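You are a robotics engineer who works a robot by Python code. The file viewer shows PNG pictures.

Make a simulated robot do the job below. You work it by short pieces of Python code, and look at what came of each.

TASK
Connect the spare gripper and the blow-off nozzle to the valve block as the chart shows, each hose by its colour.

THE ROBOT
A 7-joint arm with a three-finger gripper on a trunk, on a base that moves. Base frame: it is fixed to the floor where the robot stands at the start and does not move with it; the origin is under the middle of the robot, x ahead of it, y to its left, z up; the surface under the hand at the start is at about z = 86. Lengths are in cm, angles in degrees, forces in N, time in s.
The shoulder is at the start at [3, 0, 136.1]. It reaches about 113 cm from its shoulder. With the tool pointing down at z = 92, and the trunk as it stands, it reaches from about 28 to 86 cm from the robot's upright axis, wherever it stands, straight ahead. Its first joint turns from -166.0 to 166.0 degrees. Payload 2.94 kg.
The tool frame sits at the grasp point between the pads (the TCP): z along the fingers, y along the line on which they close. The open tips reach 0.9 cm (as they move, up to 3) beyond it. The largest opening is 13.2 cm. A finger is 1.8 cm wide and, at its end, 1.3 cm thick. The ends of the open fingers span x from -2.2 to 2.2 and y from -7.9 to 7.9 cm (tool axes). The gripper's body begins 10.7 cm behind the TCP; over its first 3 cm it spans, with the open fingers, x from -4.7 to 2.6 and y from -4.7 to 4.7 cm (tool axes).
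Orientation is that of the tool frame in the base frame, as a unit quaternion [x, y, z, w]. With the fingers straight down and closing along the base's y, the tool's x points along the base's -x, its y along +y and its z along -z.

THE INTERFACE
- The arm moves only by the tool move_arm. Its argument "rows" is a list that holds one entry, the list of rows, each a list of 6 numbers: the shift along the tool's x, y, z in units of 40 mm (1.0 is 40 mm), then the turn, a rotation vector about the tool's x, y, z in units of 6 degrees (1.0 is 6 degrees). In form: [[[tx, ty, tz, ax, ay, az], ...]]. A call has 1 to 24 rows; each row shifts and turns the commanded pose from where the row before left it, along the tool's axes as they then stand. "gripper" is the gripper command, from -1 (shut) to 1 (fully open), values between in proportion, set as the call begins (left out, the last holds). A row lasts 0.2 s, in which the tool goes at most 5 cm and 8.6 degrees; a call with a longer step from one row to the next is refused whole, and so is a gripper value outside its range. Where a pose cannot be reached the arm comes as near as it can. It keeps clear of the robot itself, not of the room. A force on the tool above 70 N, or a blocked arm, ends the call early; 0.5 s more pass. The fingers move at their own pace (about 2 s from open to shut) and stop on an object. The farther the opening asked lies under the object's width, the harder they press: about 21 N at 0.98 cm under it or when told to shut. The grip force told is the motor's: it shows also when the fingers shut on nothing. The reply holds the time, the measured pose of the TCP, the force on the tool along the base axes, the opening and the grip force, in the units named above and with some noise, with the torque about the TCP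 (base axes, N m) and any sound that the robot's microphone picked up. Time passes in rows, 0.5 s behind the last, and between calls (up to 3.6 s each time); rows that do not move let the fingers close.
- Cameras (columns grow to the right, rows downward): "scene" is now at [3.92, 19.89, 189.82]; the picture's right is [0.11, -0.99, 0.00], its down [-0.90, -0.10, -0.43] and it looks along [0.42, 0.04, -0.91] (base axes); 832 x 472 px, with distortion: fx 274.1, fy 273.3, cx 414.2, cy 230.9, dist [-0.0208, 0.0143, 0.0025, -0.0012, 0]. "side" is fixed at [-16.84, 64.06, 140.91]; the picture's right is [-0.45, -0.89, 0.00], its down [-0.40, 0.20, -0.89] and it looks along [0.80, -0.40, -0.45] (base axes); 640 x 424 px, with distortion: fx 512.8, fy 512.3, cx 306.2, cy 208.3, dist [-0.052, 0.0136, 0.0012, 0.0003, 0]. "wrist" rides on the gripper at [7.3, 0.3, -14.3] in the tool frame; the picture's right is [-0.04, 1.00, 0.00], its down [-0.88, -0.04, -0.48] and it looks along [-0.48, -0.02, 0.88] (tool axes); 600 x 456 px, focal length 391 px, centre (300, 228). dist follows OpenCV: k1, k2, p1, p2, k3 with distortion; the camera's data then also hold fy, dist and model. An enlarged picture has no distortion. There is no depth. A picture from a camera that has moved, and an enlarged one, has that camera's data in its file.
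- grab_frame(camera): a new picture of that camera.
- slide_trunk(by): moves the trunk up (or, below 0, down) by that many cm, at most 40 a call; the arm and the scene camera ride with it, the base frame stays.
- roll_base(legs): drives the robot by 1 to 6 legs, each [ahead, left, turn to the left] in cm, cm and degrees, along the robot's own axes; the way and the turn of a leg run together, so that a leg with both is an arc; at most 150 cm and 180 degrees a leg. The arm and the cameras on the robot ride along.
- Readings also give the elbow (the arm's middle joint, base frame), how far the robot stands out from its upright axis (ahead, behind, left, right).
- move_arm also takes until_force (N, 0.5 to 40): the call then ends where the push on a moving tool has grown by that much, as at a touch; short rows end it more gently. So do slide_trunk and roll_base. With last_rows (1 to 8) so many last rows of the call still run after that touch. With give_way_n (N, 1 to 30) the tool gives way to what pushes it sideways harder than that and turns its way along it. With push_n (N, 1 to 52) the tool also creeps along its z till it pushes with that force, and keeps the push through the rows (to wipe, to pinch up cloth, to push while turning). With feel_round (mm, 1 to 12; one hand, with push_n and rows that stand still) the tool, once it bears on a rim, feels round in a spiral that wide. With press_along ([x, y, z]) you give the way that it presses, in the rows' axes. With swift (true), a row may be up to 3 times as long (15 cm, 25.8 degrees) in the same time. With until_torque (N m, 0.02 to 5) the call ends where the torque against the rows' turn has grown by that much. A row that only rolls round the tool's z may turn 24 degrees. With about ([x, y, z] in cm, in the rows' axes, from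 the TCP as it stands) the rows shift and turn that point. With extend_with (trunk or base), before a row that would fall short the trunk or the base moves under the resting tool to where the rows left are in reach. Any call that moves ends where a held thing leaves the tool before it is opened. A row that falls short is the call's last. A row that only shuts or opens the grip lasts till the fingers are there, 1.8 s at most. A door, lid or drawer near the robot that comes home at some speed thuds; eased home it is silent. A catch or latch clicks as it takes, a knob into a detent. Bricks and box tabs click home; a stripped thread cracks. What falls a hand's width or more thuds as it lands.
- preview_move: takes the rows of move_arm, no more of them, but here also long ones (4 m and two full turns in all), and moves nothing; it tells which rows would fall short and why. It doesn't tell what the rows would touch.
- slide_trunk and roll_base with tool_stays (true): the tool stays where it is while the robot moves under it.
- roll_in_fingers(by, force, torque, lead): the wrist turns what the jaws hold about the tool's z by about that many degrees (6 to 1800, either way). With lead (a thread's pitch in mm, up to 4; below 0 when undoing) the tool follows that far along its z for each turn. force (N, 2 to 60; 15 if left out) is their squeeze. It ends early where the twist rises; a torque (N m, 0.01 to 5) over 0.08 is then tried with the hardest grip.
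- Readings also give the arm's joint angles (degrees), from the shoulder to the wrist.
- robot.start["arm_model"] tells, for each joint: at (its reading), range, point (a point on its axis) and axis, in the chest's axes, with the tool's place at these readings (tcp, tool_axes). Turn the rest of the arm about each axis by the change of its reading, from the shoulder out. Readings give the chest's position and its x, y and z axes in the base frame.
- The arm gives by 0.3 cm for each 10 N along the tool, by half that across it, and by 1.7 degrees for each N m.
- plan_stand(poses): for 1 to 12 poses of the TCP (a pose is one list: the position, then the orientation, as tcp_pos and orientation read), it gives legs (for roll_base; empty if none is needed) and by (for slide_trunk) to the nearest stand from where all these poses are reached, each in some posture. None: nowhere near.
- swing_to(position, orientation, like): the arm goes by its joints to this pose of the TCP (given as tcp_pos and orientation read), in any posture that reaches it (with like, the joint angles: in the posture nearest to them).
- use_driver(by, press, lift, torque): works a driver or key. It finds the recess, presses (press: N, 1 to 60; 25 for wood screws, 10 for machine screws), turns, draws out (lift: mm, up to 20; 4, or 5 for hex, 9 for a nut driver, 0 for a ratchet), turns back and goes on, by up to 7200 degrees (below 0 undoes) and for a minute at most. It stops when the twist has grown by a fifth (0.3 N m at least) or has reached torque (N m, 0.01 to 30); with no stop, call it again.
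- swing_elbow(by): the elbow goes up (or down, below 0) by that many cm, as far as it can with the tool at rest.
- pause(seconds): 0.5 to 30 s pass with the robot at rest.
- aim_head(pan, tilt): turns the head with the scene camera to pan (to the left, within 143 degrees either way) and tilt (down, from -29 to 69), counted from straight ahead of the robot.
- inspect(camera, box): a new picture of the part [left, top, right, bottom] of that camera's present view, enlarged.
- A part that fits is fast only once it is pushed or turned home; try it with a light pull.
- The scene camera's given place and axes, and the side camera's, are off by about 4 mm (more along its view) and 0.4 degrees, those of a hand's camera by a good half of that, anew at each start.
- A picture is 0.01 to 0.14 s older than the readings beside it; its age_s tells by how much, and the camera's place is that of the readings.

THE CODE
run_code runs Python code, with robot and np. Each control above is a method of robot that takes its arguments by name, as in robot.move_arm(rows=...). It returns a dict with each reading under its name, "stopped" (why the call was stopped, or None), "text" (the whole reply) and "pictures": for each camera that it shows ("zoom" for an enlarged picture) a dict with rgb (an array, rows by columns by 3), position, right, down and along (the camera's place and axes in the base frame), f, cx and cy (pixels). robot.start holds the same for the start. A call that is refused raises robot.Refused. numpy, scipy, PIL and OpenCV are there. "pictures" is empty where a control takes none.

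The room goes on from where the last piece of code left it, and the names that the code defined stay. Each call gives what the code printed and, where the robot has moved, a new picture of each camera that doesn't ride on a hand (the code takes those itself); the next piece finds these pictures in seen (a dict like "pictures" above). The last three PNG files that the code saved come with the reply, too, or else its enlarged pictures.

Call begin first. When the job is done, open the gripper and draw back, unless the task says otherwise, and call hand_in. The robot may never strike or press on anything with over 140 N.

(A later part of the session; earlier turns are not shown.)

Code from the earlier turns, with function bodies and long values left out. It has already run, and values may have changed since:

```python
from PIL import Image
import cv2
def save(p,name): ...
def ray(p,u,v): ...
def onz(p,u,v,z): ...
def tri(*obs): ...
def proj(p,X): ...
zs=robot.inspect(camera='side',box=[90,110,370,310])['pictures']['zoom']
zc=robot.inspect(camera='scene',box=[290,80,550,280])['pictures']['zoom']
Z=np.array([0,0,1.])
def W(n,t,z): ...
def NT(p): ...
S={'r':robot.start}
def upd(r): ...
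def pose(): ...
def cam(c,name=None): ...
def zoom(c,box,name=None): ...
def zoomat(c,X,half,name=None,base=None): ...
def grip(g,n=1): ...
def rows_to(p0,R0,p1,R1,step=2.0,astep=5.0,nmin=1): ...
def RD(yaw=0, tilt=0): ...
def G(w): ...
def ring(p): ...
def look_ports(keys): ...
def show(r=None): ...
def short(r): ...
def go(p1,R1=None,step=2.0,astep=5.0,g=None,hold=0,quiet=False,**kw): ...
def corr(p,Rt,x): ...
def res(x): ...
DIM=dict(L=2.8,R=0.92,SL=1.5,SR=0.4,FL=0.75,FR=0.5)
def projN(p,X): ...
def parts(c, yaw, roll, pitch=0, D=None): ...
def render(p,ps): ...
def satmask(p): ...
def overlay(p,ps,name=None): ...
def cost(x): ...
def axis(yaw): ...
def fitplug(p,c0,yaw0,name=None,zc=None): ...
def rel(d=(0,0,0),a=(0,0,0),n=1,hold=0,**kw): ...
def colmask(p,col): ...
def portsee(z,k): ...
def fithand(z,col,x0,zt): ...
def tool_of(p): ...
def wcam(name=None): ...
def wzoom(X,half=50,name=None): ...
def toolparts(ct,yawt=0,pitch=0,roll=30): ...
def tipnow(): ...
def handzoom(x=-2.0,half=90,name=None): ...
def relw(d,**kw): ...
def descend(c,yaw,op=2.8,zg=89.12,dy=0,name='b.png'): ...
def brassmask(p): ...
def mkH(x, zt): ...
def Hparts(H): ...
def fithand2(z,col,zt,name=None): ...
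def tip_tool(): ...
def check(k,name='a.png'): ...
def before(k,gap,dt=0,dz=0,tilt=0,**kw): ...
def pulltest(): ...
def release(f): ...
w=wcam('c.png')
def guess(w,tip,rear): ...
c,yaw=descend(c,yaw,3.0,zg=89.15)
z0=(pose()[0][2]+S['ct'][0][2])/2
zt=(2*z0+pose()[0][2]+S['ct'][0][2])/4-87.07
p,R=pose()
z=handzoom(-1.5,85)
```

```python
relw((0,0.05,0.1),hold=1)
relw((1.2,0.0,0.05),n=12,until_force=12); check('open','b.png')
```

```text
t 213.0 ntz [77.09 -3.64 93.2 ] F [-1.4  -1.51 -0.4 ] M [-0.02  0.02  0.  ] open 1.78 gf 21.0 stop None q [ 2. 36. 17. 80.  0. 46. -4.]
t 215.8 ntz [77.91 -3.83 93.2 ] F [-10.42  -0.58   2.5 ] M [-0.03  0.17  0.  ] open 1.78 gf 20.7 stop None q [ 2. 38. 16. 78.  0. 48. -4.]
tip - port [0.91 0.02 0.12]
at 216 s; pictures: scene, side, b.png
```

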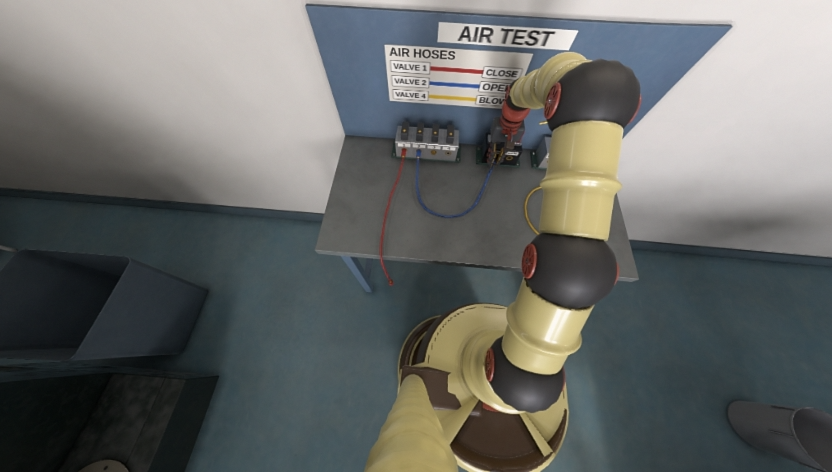

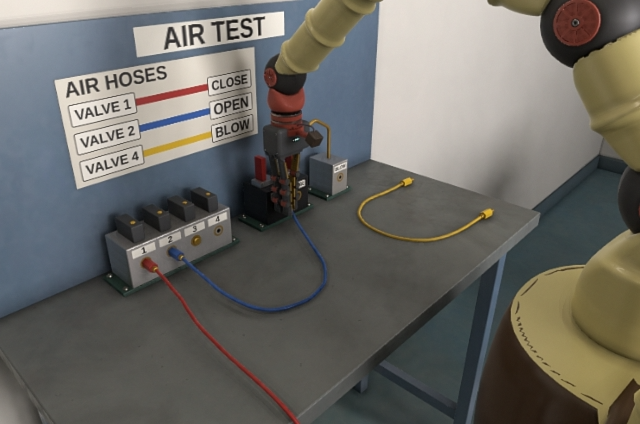

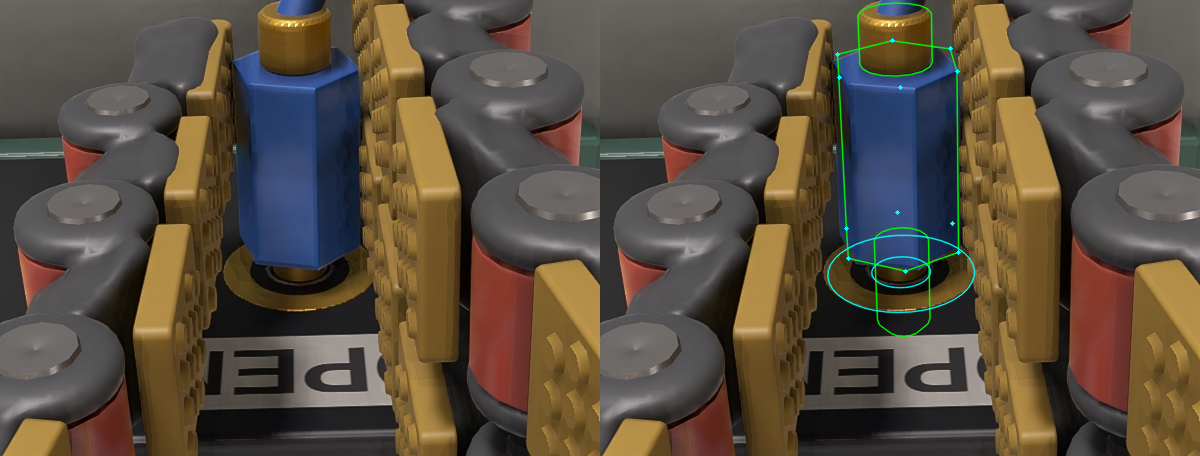

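```python
jaw,e=tri((zs,385,100),(zc,408,168));print('jaw top',NT(jaw),e)
for nm,a,b in [('nozzle base',(528,101),(526,172)),('nozzle bend',(527,38),(527,143)),('nozzle top',(500,24),(503,136)),('nozzle tip',(476,43),(484,145))]:
    X,e=tri((zs,*a),(zc,*b));print(nm,NT(X),e)
if jaw[2]<102.5:
    r=relw((1.0,0,0.25),n=12,until_force=18); check('open','b.png')
```

```text
jaw top [ 86.24  -3.26 100.97] [0.79 0.79]
nozzle base [ 85.91 -26.21  94.37] [0.51 0.51]
nozzle bend [ 85.15 -24.67 102.91] [0.69 0.69]
nozzle top [ 85.1  -19.82 105.72] [0.78 0.78]
nozzle tip [ 85.6  -16.64 104.06] [0.61 0.61]
t 218.4 ntz [78.54 -3.69 93.17] F [-18.76  -1.27   0.6 ] M [-0.    0.43  0.03] open 1.78 gf 21.2 stop None q [ 2. 39. 16. 76.  0. 50. -4.]
   !! heard : snap
tip - port [1.44 0.12 0.05]
at 218 s; pictures: scene, side, b.png
```

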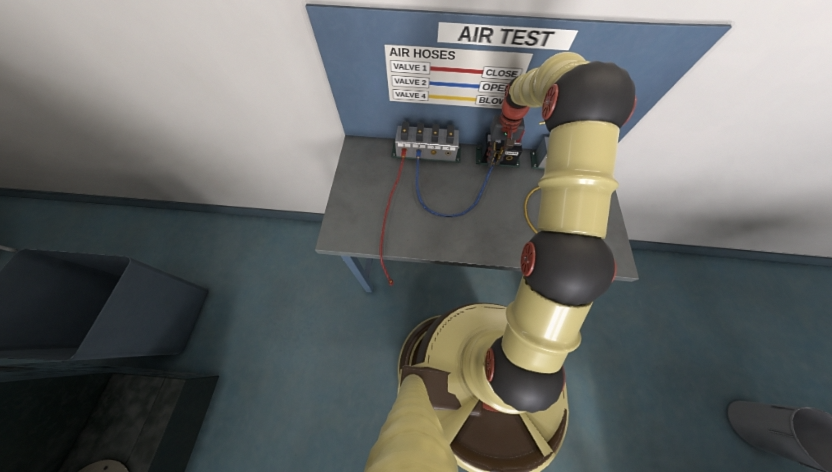

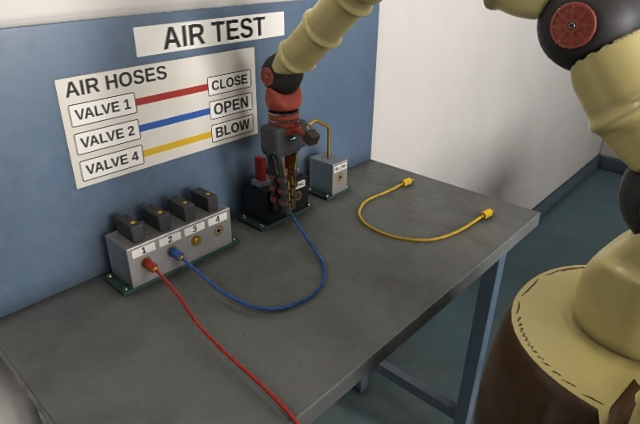

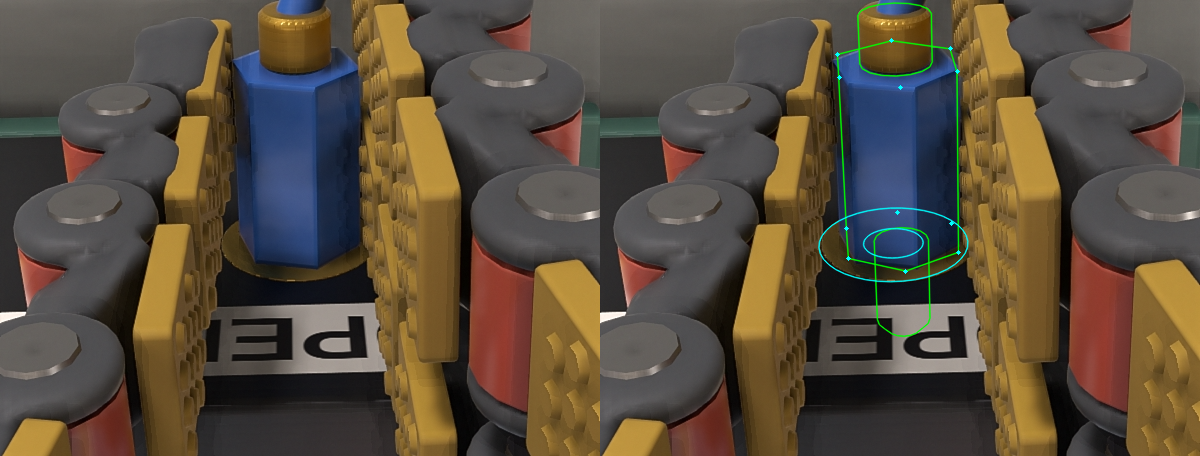

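```python
f=pulltest(); check('open','a.png')
assert f[0]>4
release(f)
go(W(55,20,102),RD(60),g=G(6),step=2.5)
go(W(44,31,98),RD(120),step=2.5,hold=3); w1=wcam('b.png')
sA=zoom('scene',[300,150,540,300],'c.png')
```

```text
t 219.9 ntz [78.51 -3.69 93.14] F [-2.26 -1.5   0.06] M [-0.03  0.13  0.  ] open 1.78 gf 21.1 stop None q [ 2. 38. 16. 78.  0. 48. -4.]
t 221.2 ntz [78.4  -3.71 93.17] F [ 6.68 -1.32 -0.56] M [ 0.   -0.09 -0.05] open 1.78 gf 20.7 stop None q [ 2. 37. 16. 78.  0. 47. -4.]
tip - port [1.47 0.15 0.23]
t 221.9 ntz [78.4  -3.71 93.18] F [ 3.47 -0.41 -0.2 ] M [-0.03 -0.05 -0.05] open 1.78 gf 20.8 stop None q [ 2. 37. 16. 78.  0. 47. -4.]
t 224.1 ntz [77.13 -3.76 93.44] F [-0.41  1.21 -0.4 ] M [0.02 0.   0.01] open 3.4 gf 0.1 stop None q [ 2. 36. 17. 80.  0. 47. -4.]
t 225.7 ntz [75.11 -3.69 99.26] F [-0.54 -0.23  0.57] M [-0.01  0.    0.01] open 3.4 gf 0.0 stop None q [ 2. 29. 16. 84.  0. 51. -4.]
t 228.8 ntz [ 55.1   20.14 102.21] F [0.11 0.6  0.3 ] M [ 0.03 -0.05  0.01] open 5.98 gf 0.0 stop None q [-25.   8.  22. 107.  -0.  42. -35.]
t 232.1 ntz [44.1  30.97 98.15] F [ 0.05  0.57 -0.38] M [ 0.02  0.02 -0.02] open 5.98 gf 0.0 stop None q [-43.   6.  26. 111.   0.  36. -78.]
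at 232 s; pictures: scene, side, a.png, b.png, c.png
```

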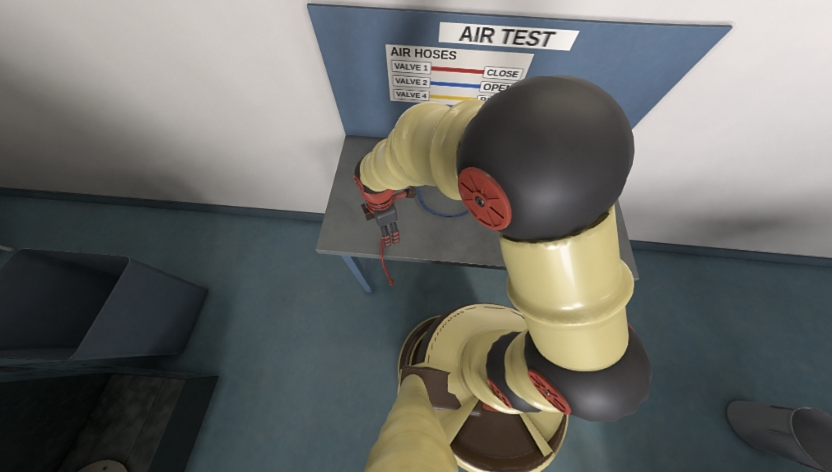

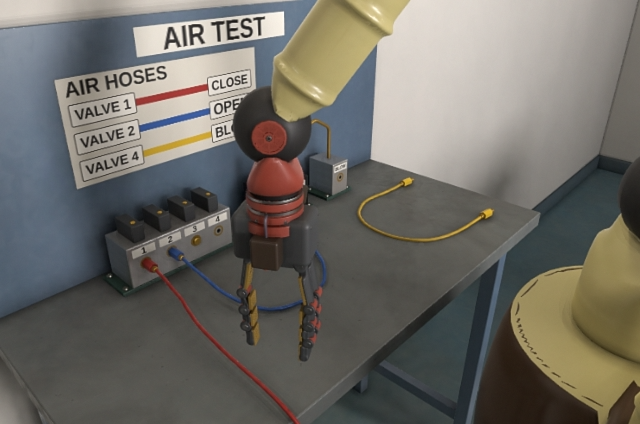

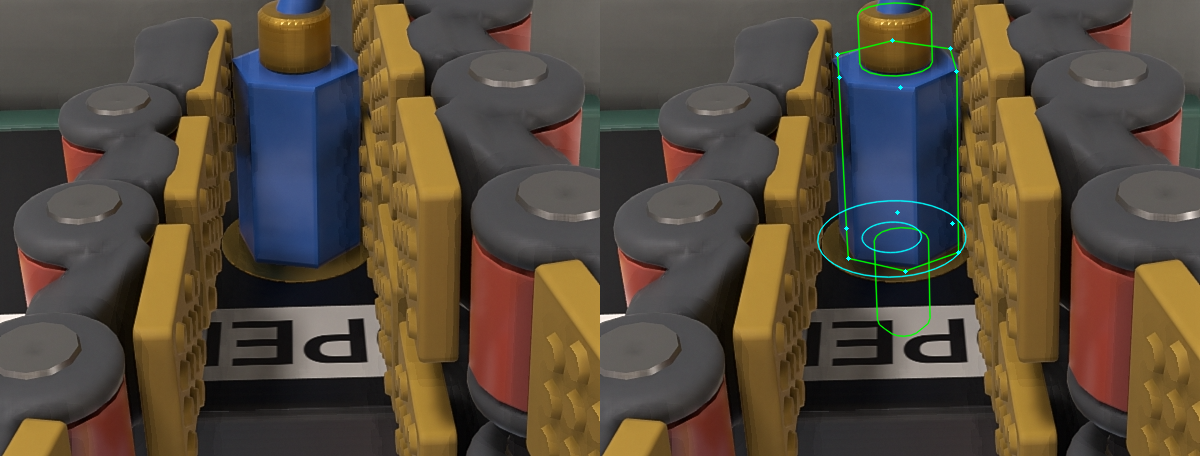

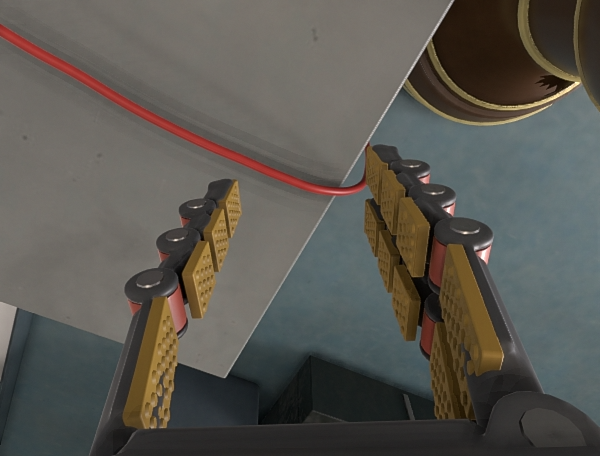

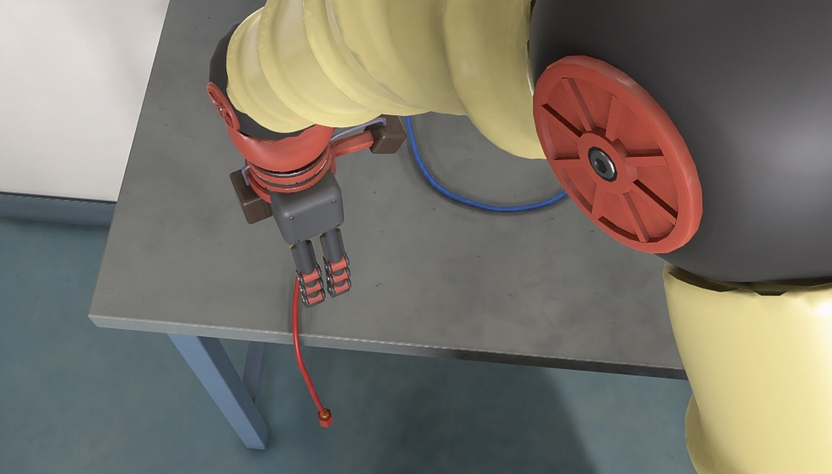

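```python
go(W(44,31.5,96),RD(0),g=G(5),step=2.5,astep=7,hold=3); w2=wcam('a.png')
for uv in [(330,191),(290,181),(240,160),(190,137),(100,90)]:
    print([NT(onz(w1,*uv,z)) for z in (86.5,87.5)])
m=colmask(w2,'red')
for v in (20,60,100,140,180,220,260,300):
    us=np.where(m[v,250:350])[0]+250
    if len(us): print(v,us.mean(),len(us),[NT(onz(w2,us.mean(),v,z)) for z in (86.5,87.5)])
```

```text
t 236.4 ntz [43.96 31.54 95.78] F [-0.31  0.19  0.08] M [-0.02 -0.02  0.  ] open 5.01 gf 0.1 stop None q [-44.   8.  28. 110.  -0.  34.  43.]
[array([40.57, 33.13, 86.5 ]), array([40.83, 32.79, 87.5 ])]
[array([43.47, 33.76, 86.5 ]), array([43.63, 33.4 , 87.5 ])]
[array([47.24, 33.96, 86.5 ]), array([47.26, 33.59, 87.5 ])]
[array([50.87, 34.02, 86.5 ]), array([50.74, 33.65, 87.5 ])]
[array([56.99, 33.77, 86.5 ]), array([56.62, 33.41, 87.5 ])]
20 292.0 15 [array([36.65, 31.24, 86.5 ]), array([36.64, 31.27, 87.5 ])]
60 315.5 10 [array([38.69, 32.47, 86.5 ]), array([38.6 , 32.44, 87.5 ])]
100 323.0 11 [array([40.88, 32.87, 86.5 ]), array([40.7 , 32.82, 87.5 ])]
140 327.0 11 [array([43.28, 33.09, 86.5 ]), array([43.  , 33.03, 87.5 ])]
180 327.5 10 [array([45.92, 33.1 , 86.5 ]), array([45.52, 33.05, 87.5 ])]
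220 328.0 9 [array([48.84, 33.12, 86.5 ]), array([48.33, 33.07, 87.5 ])]
260 329.0 9 [array([52.1 , 33.18, 86.5 ]), array([51.45, 33.12, 87.5 ])]
300 327.5 8 [array([55.74, 33.05, 86.5 ]), array([54.94, 33.  , 87.5 ])]
at 236 s; pictures: scene, side, a.png
```

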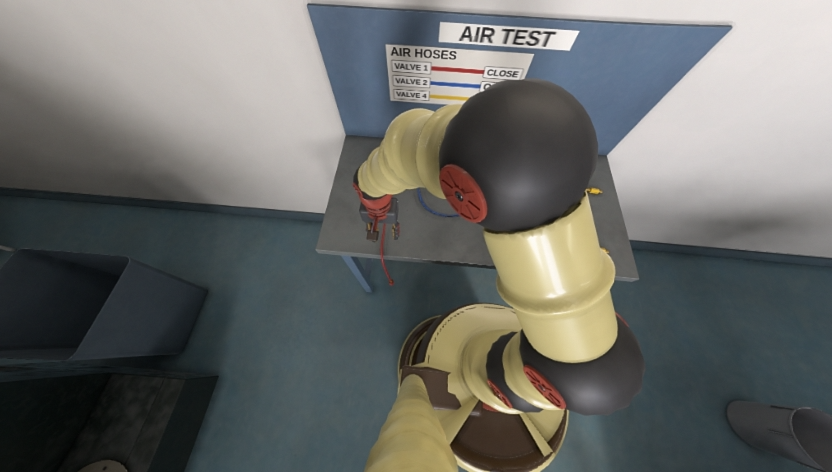

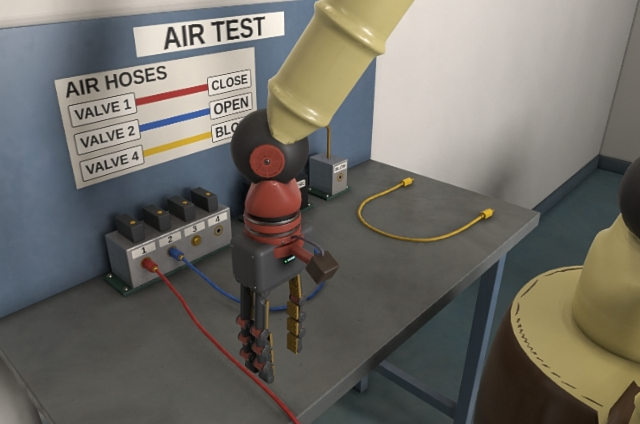

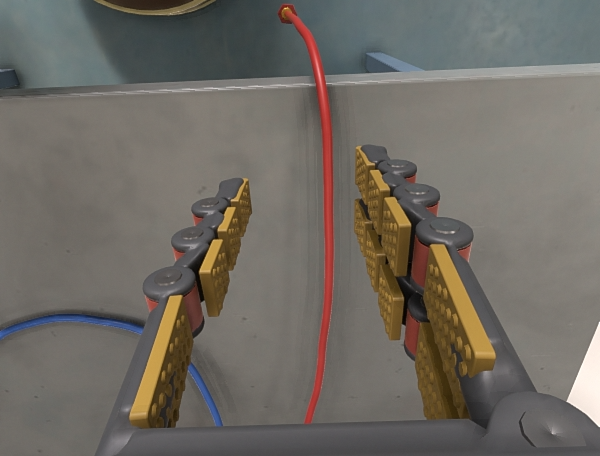

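```python
X,e=tri((w2,286,12),(sA,326,415));print('hanging plug',NT(X),e)
go(W(43.2,33,92),RD(0),g=G(3),step=1.2)
go(W(43.2,33,89.4),RD(0),step=0.5,until_force=4,hold=1)
grip(G(0.1),5);show()
handzoom(0,100,'a.png'); zoomat('side',W(43,33,88),50,'b.png')
```

```text
hanging plug [36.09 30.37 72.19] [0.07 0.07]
t 237.7 ntz [43.19 33.09 92.19] F [0.85 0.01 0.3 ] M [0.02 0.   0.  ] open 2.98 gf 0.0 stop None q [-46.  12.  30. 109.   1.  30.  44.]
t 239.5 ntz [43.15 32.91 89.28] F [-0.32  0.01 -0.4 ] M [-0.01  0.   -0.01] open 2.98 gf 0.1 stop None q [-46.  14.  32. 108.   0.  25.  45.]
t 241.4 ntz [43.15 32.89 89.31] F [ 0.05  0.02 -0.06] M [-0.01 -0.01 -0.01] open 0.48 gf 20.9 stop None q [-46.  14.  32. 108.   0.  26.  45.]
at 241 s; pictures: scene, side, a.png, b.png
```

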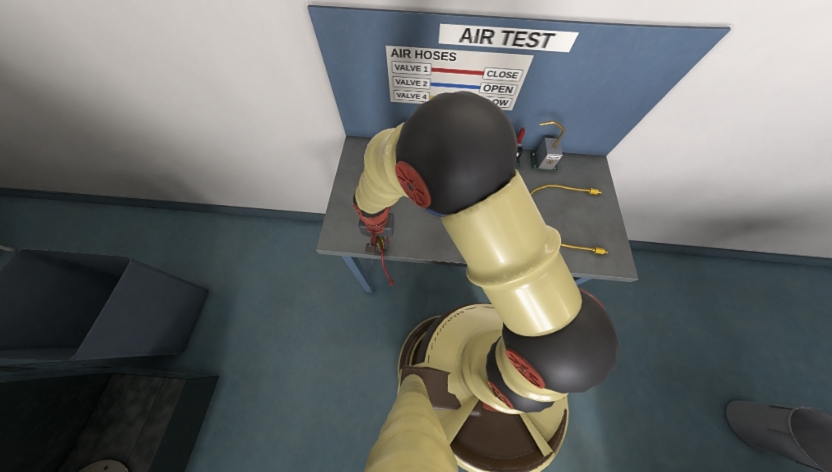

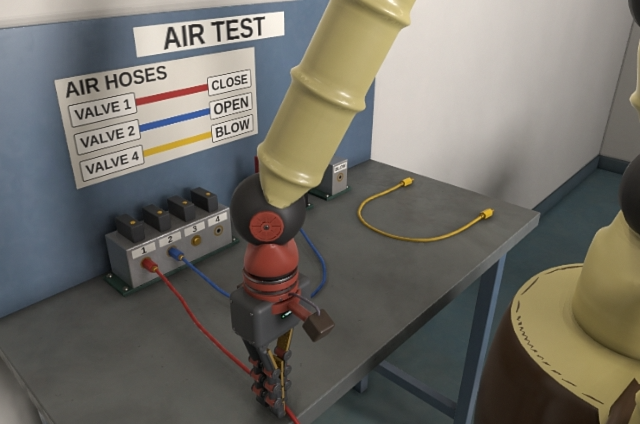

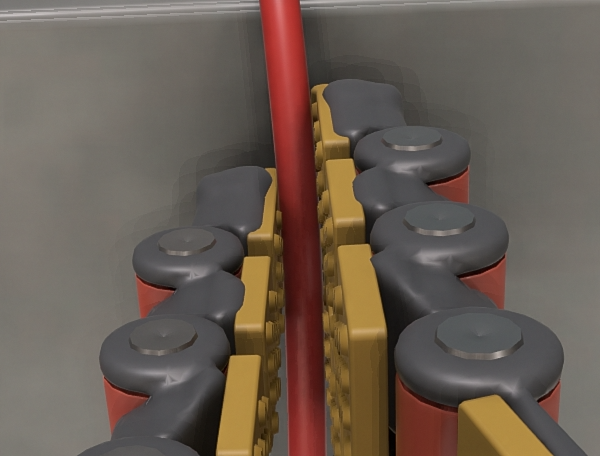

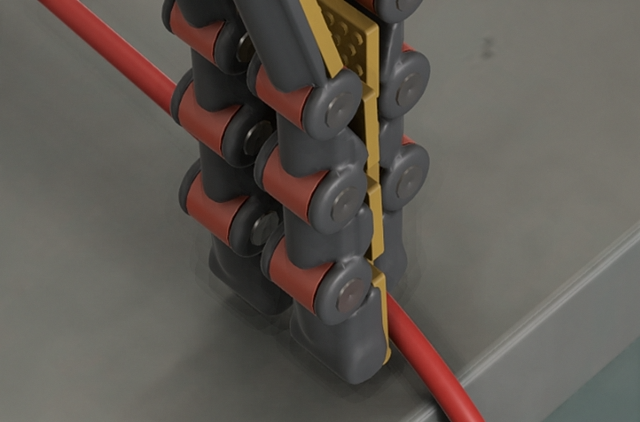

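```python
ims=[]
for n,t,z,y in [(44.5,33,95,0),(47,32.5,103,0),(51,32,108.5,0),(55,30,111,15)]:
    r=go(W(n,t,z),RD(y),step=0.8,astep=3,hold=2,until_force=6)
    ims.append(cv2.resize(zoom('scene',[300,150,500,300])['rgb'],None,fx=0.55,fy=0.55))
    if r['stopped']: break
Image.fromarray(np.hstack(ims)).save('a.png'); wcam('b.png')
```

```text
t 244.3 ntz [44.58 33.04 94.92] F [-0.32  0.04 -0.33] M [-0.   -0.06  0.  ] open 0.48 gf 20.8 stop None q [-45.  10.  28. 108.  -0.  33.  44.]
t 248.4 ntz [ 46.88  32.46 103.06] F [-0.45 -0.24 -0.2 ] M [ 0.02 -0.02  0.02] open 0.48 gf 20.9 stop None q [-42.   6.  24. 106.  -0.  43.  42.]
t 251.7 ntz [ 51.01  31.85 108.44] F [ 0.17 -0.18 -0.5 ] M [0.01 0.03 0.02] open 0.48 gf 20.6 stop None q [-39.   7.  20. 102.   0.  52.  38.]
t 254.6 ntz [ 55.01  29.98 111.05] F [-0.18  0.04 -0.42] M [ 0.03 -0.    0.  ] open 0.48 gf 20.8 stop None q [-35.   9.  18.  98.  -0.  56.  20.]
at 255 s; pictures: scene, side, a.png, b.png
```

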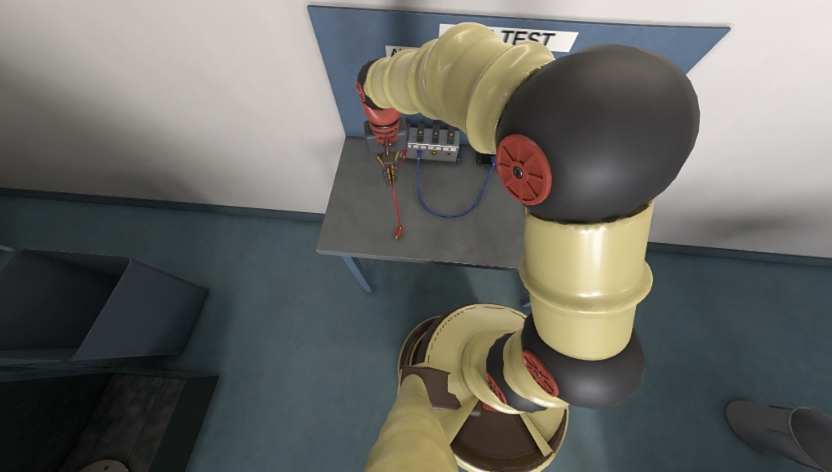

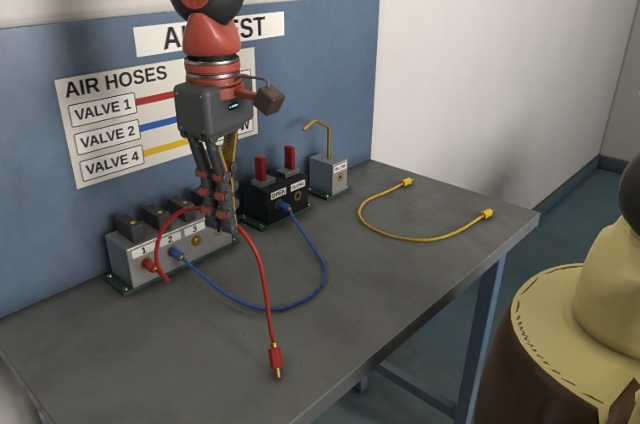

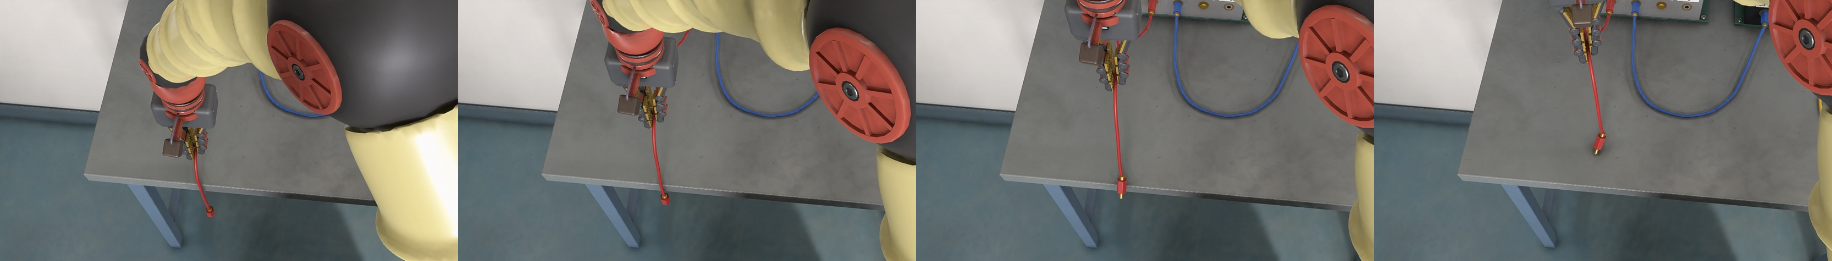

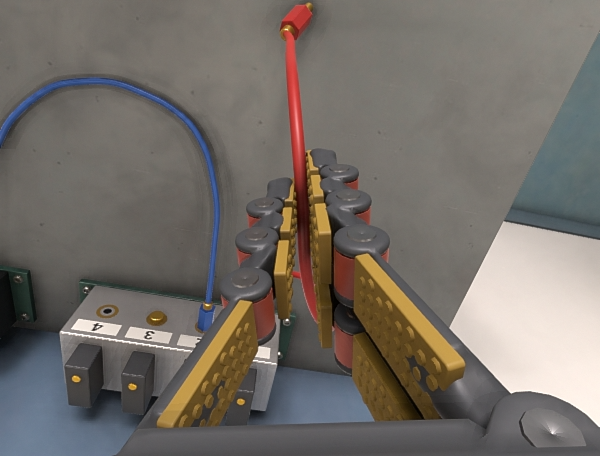

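```python
for n,t,z,y in [(57,28,113.5,35),(56.5,21,113.3,70)]:
    r=go(W(n,t,z),RD(y),step=0.6,astep=3,hold=3,until_force=6)
    if r['stopped']: break
upd(robot.pause(seconds=2))
w=wcam('b.png');sB=zoom('scene',[330,140,530,280],'a.png')
```

```text
t 257.1 ntz [ 57.04  28.01 113.58] F [ 0.   -0.08 -0.73] M [-0.04 -0.01  0.02] open 0.48 gf 20.8 stop None q [-32.   8.  16.  96.   0.  59.  -4.]
t 260.7 ntz [ 56.63  21.04 113.23] F [ 0.14 -0.12 -0.62] M [-0.02 -0.    0.  ] open 0.48 gf 21.2 stop None q [-25.   4.  18. 101.   0.  57. -46.]
at 263 s; pictures: scene, side, b.png, a.png
```

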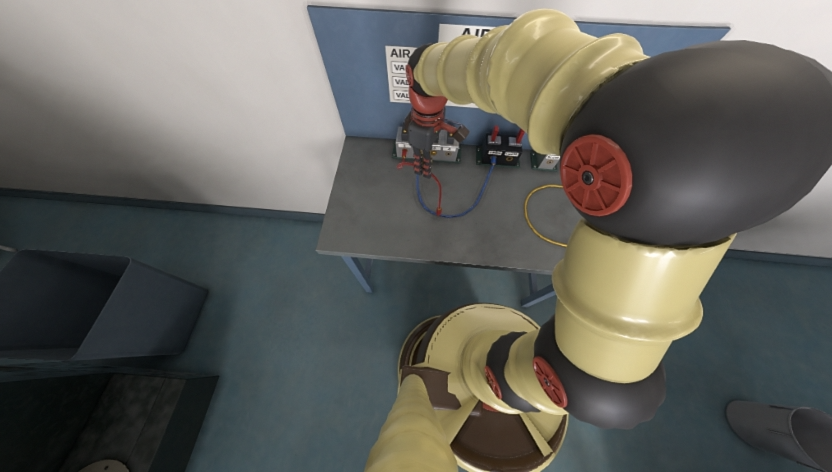

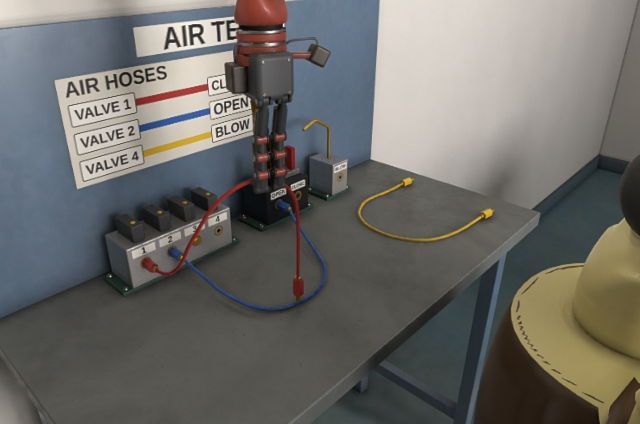

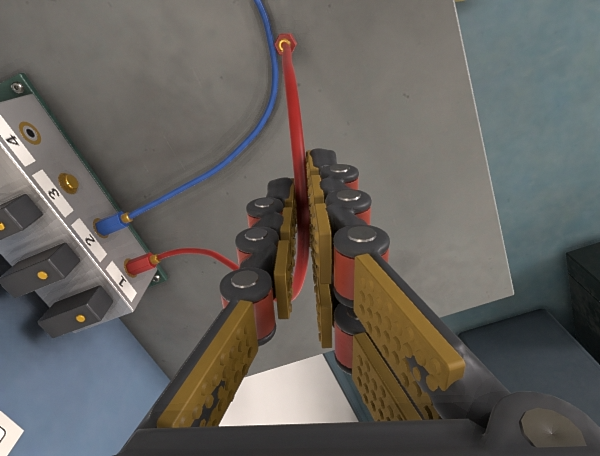

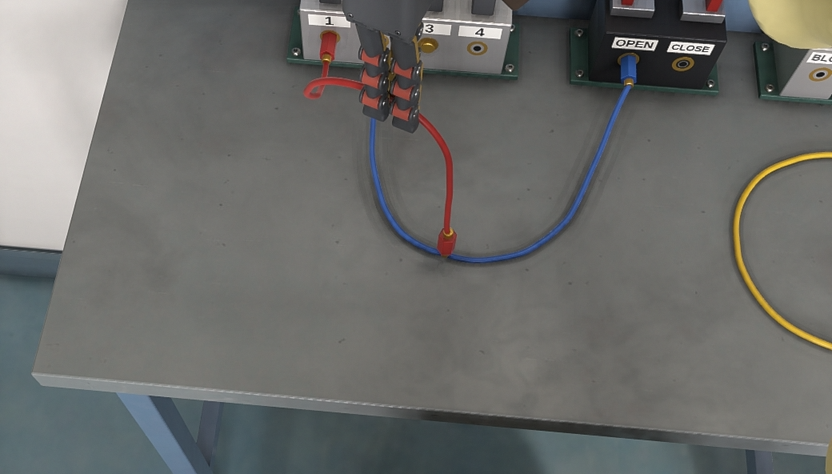

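```python
ims=[]
for n,t,z,y in [(53.5,20.5,112.2,75),(53,21,110.5,78),(52.5,27,107,85),(52,30,100,90)]:
    r=go(W(n,t,z),RD(y),step=0.6,astep=3,hold=3,until_force=6)
    ims.append(cam('side')['rgb'][100:,120:450])
    if r['stopped']: break
Image.fromarray(np.hstack(ims)).save('a.png'); wcam('b.png')
```

```text
t 269.1 ntz [ 53.38  20.35 112.12] F [ 0.7   0.26 -1.34] M [ 0.    0.04 -0.01] open 0.48 gf 20.4 stop None q [-26.   0.  19. 106.   0.  55. -50.]
t 270.8 ntz [ 53.15  21.21 110.48] F [ 0.61 -0.23 -0.18] M [ 0.02 -0.01  0.  ] open 0.48 gf 20.3 stop None q [-27.   0.  20. 106.   0.  52. -52.]
t 274.3 ntz [ 52.25  26.79 107.24] F [ 0.04 -0.32 -0.27] M [-0.04  0.   -0.04] open 0.48 gf 21.3 stop None q [-34.   5.  22. 104.   0.  49. -53.]
t 278.6 ntz [52.12 30.21 99.76] F [ 0.19 -0.05  0.42] M [ 0.01  0.01 -0.02] open 0.48 gf 21.0 stop None q [-37.  11.  26. 102.   0.  42. -54.]
at 279 s; pictures: scene, side, a.png, b.png
```

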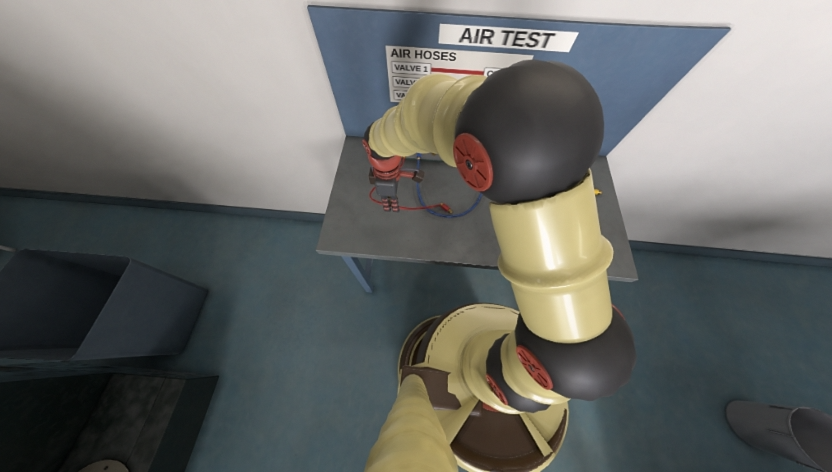

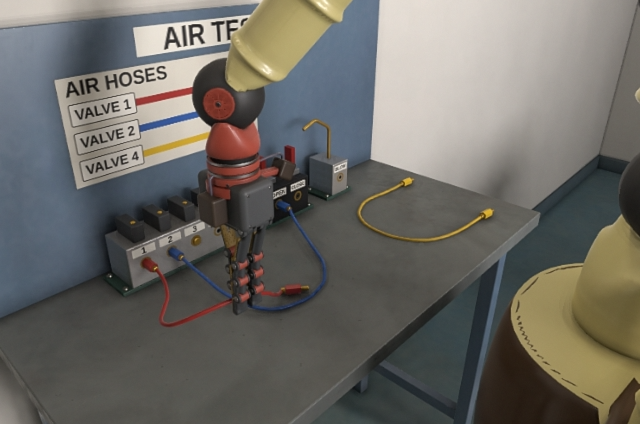

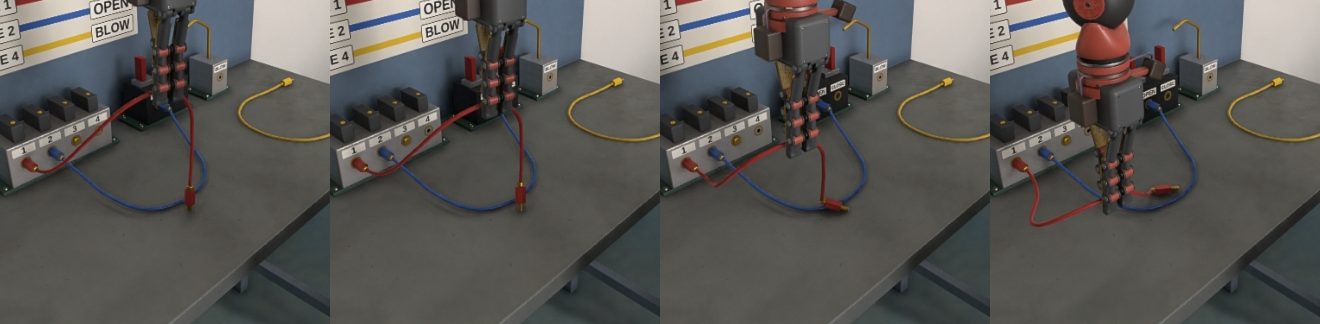

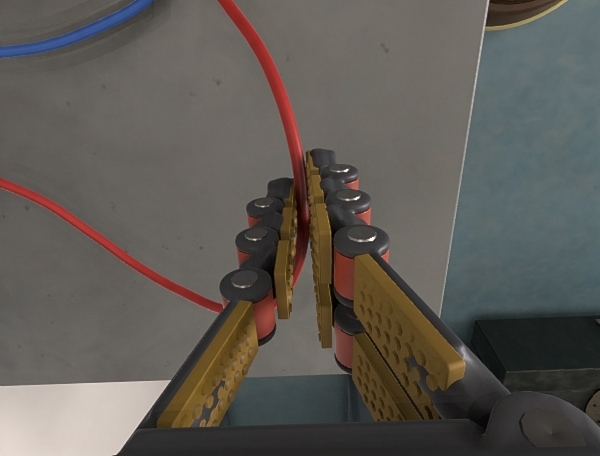

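```python
r=go(W(53,30,94),RD(92),step=0.6,astep=3,hold=2,until_force=6)
r=go(W(53,29,89.8),RD(92),step=0.5,astep=3,hold=3,until_force=5)
sB=zoom('scene',[330,140,530,280],'a.png'); zoom('side',[130,200,410,385],'b.png')
```

```text
t 281.6 ntz [53.13 29.96 94.27] F [-0.51 -0.1  -0.84] M [-0.01  0.01 -0.03] open 0.48 gf 21.7 stop None q [-36.  16.  28. 100.   0.  35. -57.]
t 284.4 ntz [52.8  29.12 89.64] F [-0.01  0.04  0.08] M [0.03 0.02 0.01] open 0.48 gf 21.1 stop None q [-35.  18.  31. 100.   0.  30. -58.]
at 284 s; pictures: scene, side, a.png, b.png
```

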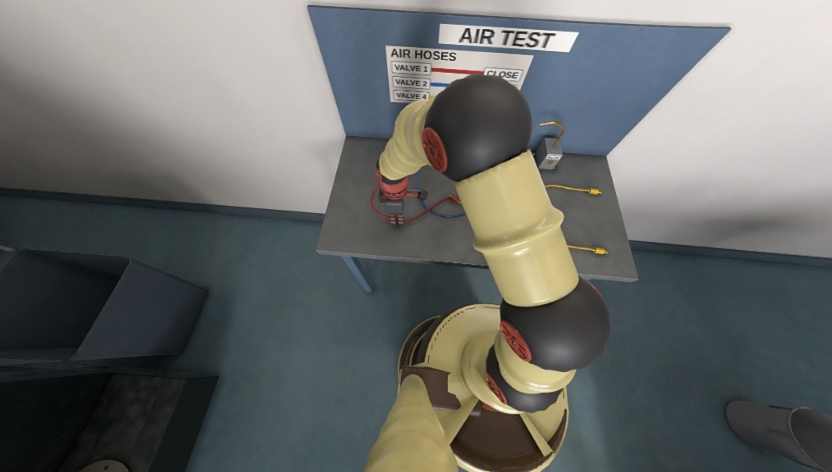

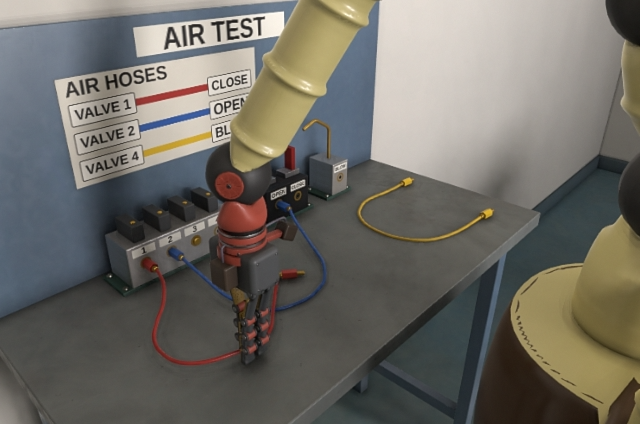

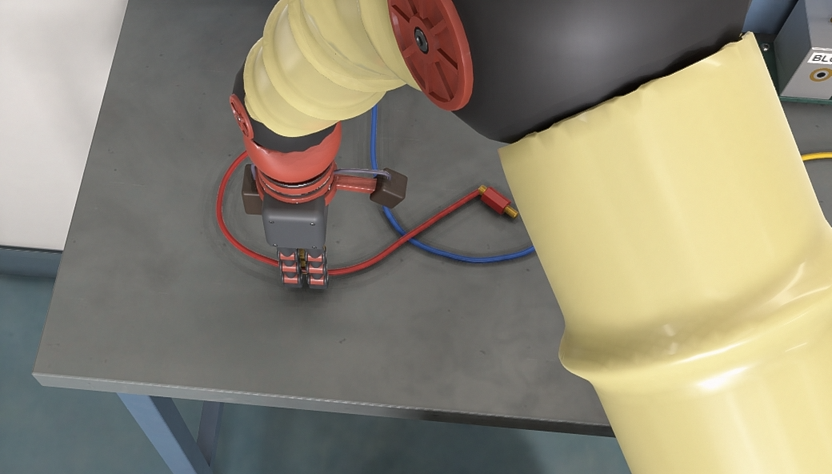

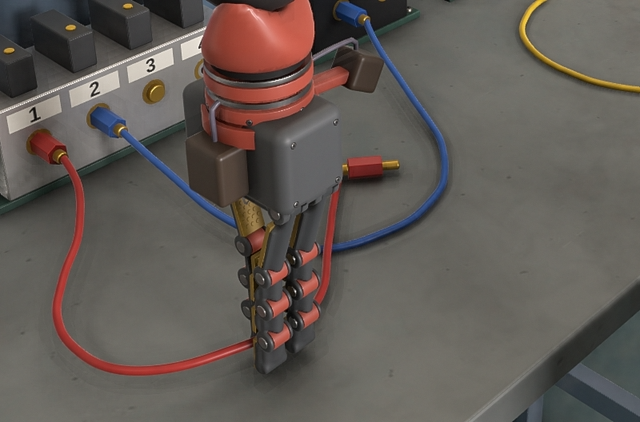

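```python
grip(G(1.6),4); upd(robot.pause(seconds=1)); zoom('scene',[330,140,530,280],'a.png')
grip(G(3),2)
go(pose()[0]+Z*8,RD(92),step=0.8,hold=2)
go(W(64,10,98),RD(-100),g=G(5),step=2,astep=7,hold=3); w=wcam('b.png')
```

```text
t 290.5 ntz [52.9  28.87 97.55] F [-0.06 -0.46  0.36] M [-0.03 -0.01 -0.01] open 2.96 gf 0.1 stop None q [-35.  12.  27. 102.   0.  39. -58.]
t 294.2 ntz [59.46 17.76 97.91] F [-0.61  0.97  0.1 ] M [-0.01  0.   -0.05] open 4.97 gf 0.0 stop None q [ -21.   14.   28.  100.   -0.   37. -173.]
   !! out of reach, approached as far as the arm can : row 16 (row 16: joint 7 at its end (1 is at the shoulder); short by 0.9 cm and 7.0 degrees)
Traceback (most recent call last):
  File "code51", line 5, in <module>
    go(W(64,10,98),RD(-100),g=G(5),step=2,astep=7,hold=3); w=wcam('b.png')
    ~~^^^^^^^^^^^^^^^^^^^^^^^^^^^^^^^^^^^^^^^^^^^^^^^^^^^
  File "code10", line 19, in go
    if short(r): raise RuntimeError('fell short')
                 ^^^^^^^^^^^^^^^^^^^^^^^^^^^^^^^^
RuntimeError: fell short
at 294 s; pictures: scene, side, a.png
```

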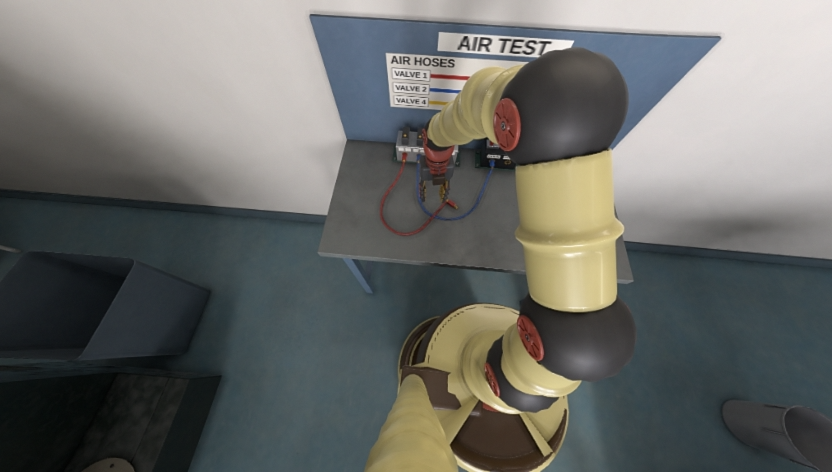

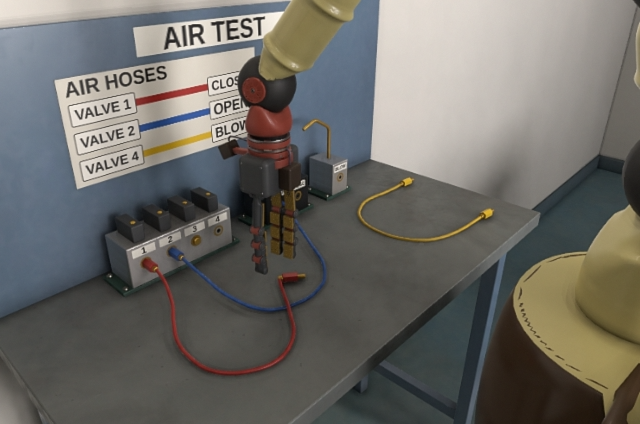

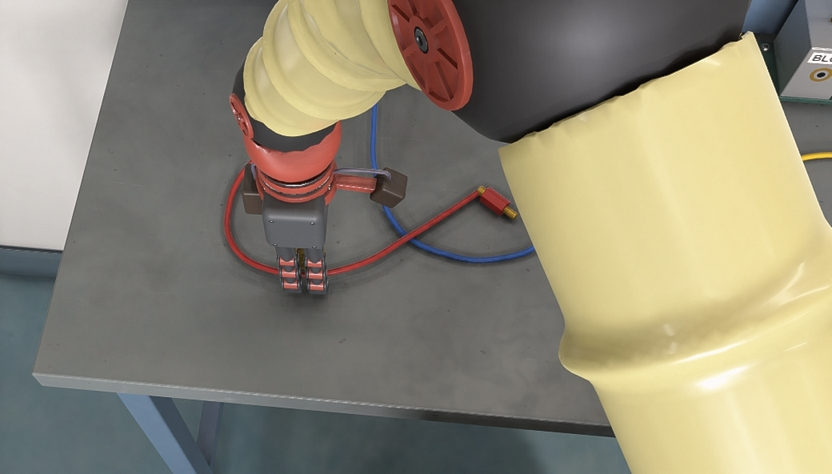

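```python
go(W(60,15,99),RD(90),astep=8,quiet=True)
go(W(62,13,99),RD(-20),astep=8,quiet=True)
go(W(65,12,97),RD(-128),g=G(5),astep=8,hold=3); w=wcam('b.png')
```

```text
t 304.1 ntz [65.06 12.01 96.81] F [-0.28  0.12 -0.13] M [-0.01 -0.01  0.01] open 4.97 gf 0.1 stop None q [-13.  18.  28.  94.   0.  39. 140.]
at 304 s; pictures: scene, side, b.png
```

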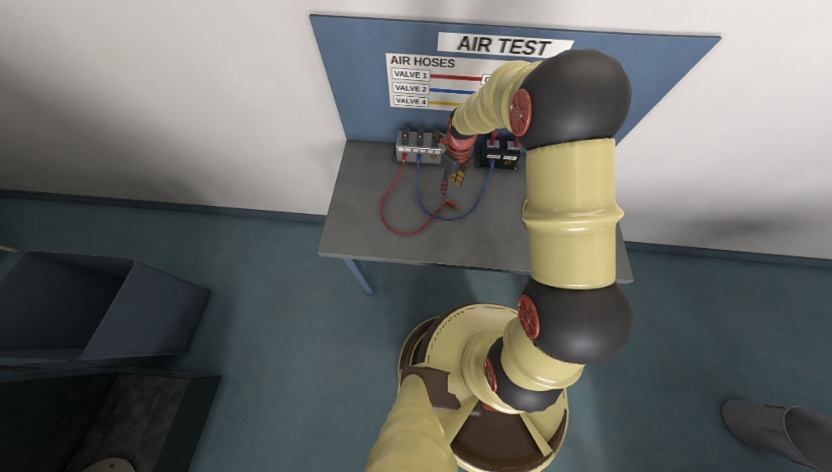

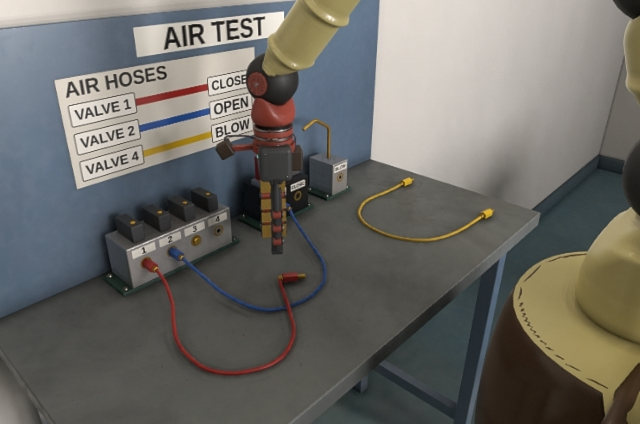

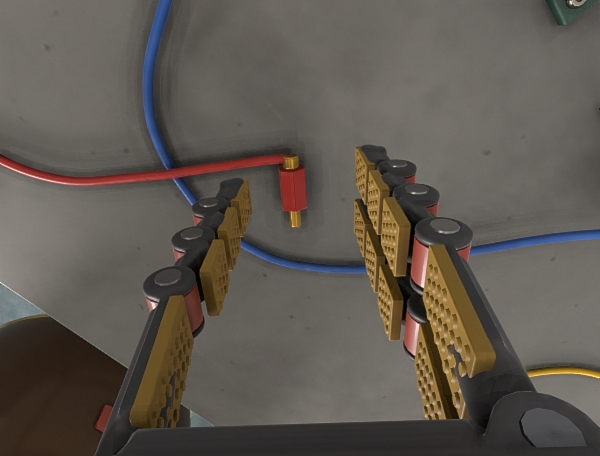

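```python
c,yaw=guess(w,(296,226),(291,156));print(NT(c),yaw)
z=wzoom(c-axis(yaw),60); c,yaw=fitplug(z,NT(c),yaw,'a.png')
BACK=1.3
c,yaw=descend(c,yaw,2.8,zg=89.2)
BACK=2.35
zoomat('side',c,35,'c.png')
```

```text
[62.11  9.38 87.  ] -127.44831802372401
plug front [62.14  9.47 87.05] yaw -127.1 roll 19 fit 0.92
t 305.8 ntz [62.78 10.37 91.6 ] F [-0.   -0.09 -0.6 ] M [-0.    0.02 -0.03] open 2.78 gf 0.0 stop None q [-12.  19.  32.  96.   0.  33. 138.]
plug front [62.17  9.46 87.05] yaw -127.1 roll 19 fit 0.90
t 307.8 ntz [63.02 10.62 89.29] F [-0.02 -0.61 -0.17] M [ 0.01 -0.04  0.01] open 2.78 gf 0.0 stop None q [-12.  21.  33.  95.   0.  31. 138.]
plug front [62.26  9.52 87.05] yaw -127.1 roll 20 fit 0.92
in tool [-1.26  0.    2.14] [-1.  0.  0.] cam tcp [63.02 10.52 89.19]
at 308 s; pictures: scene, side, a.png, b.png, c.png
```

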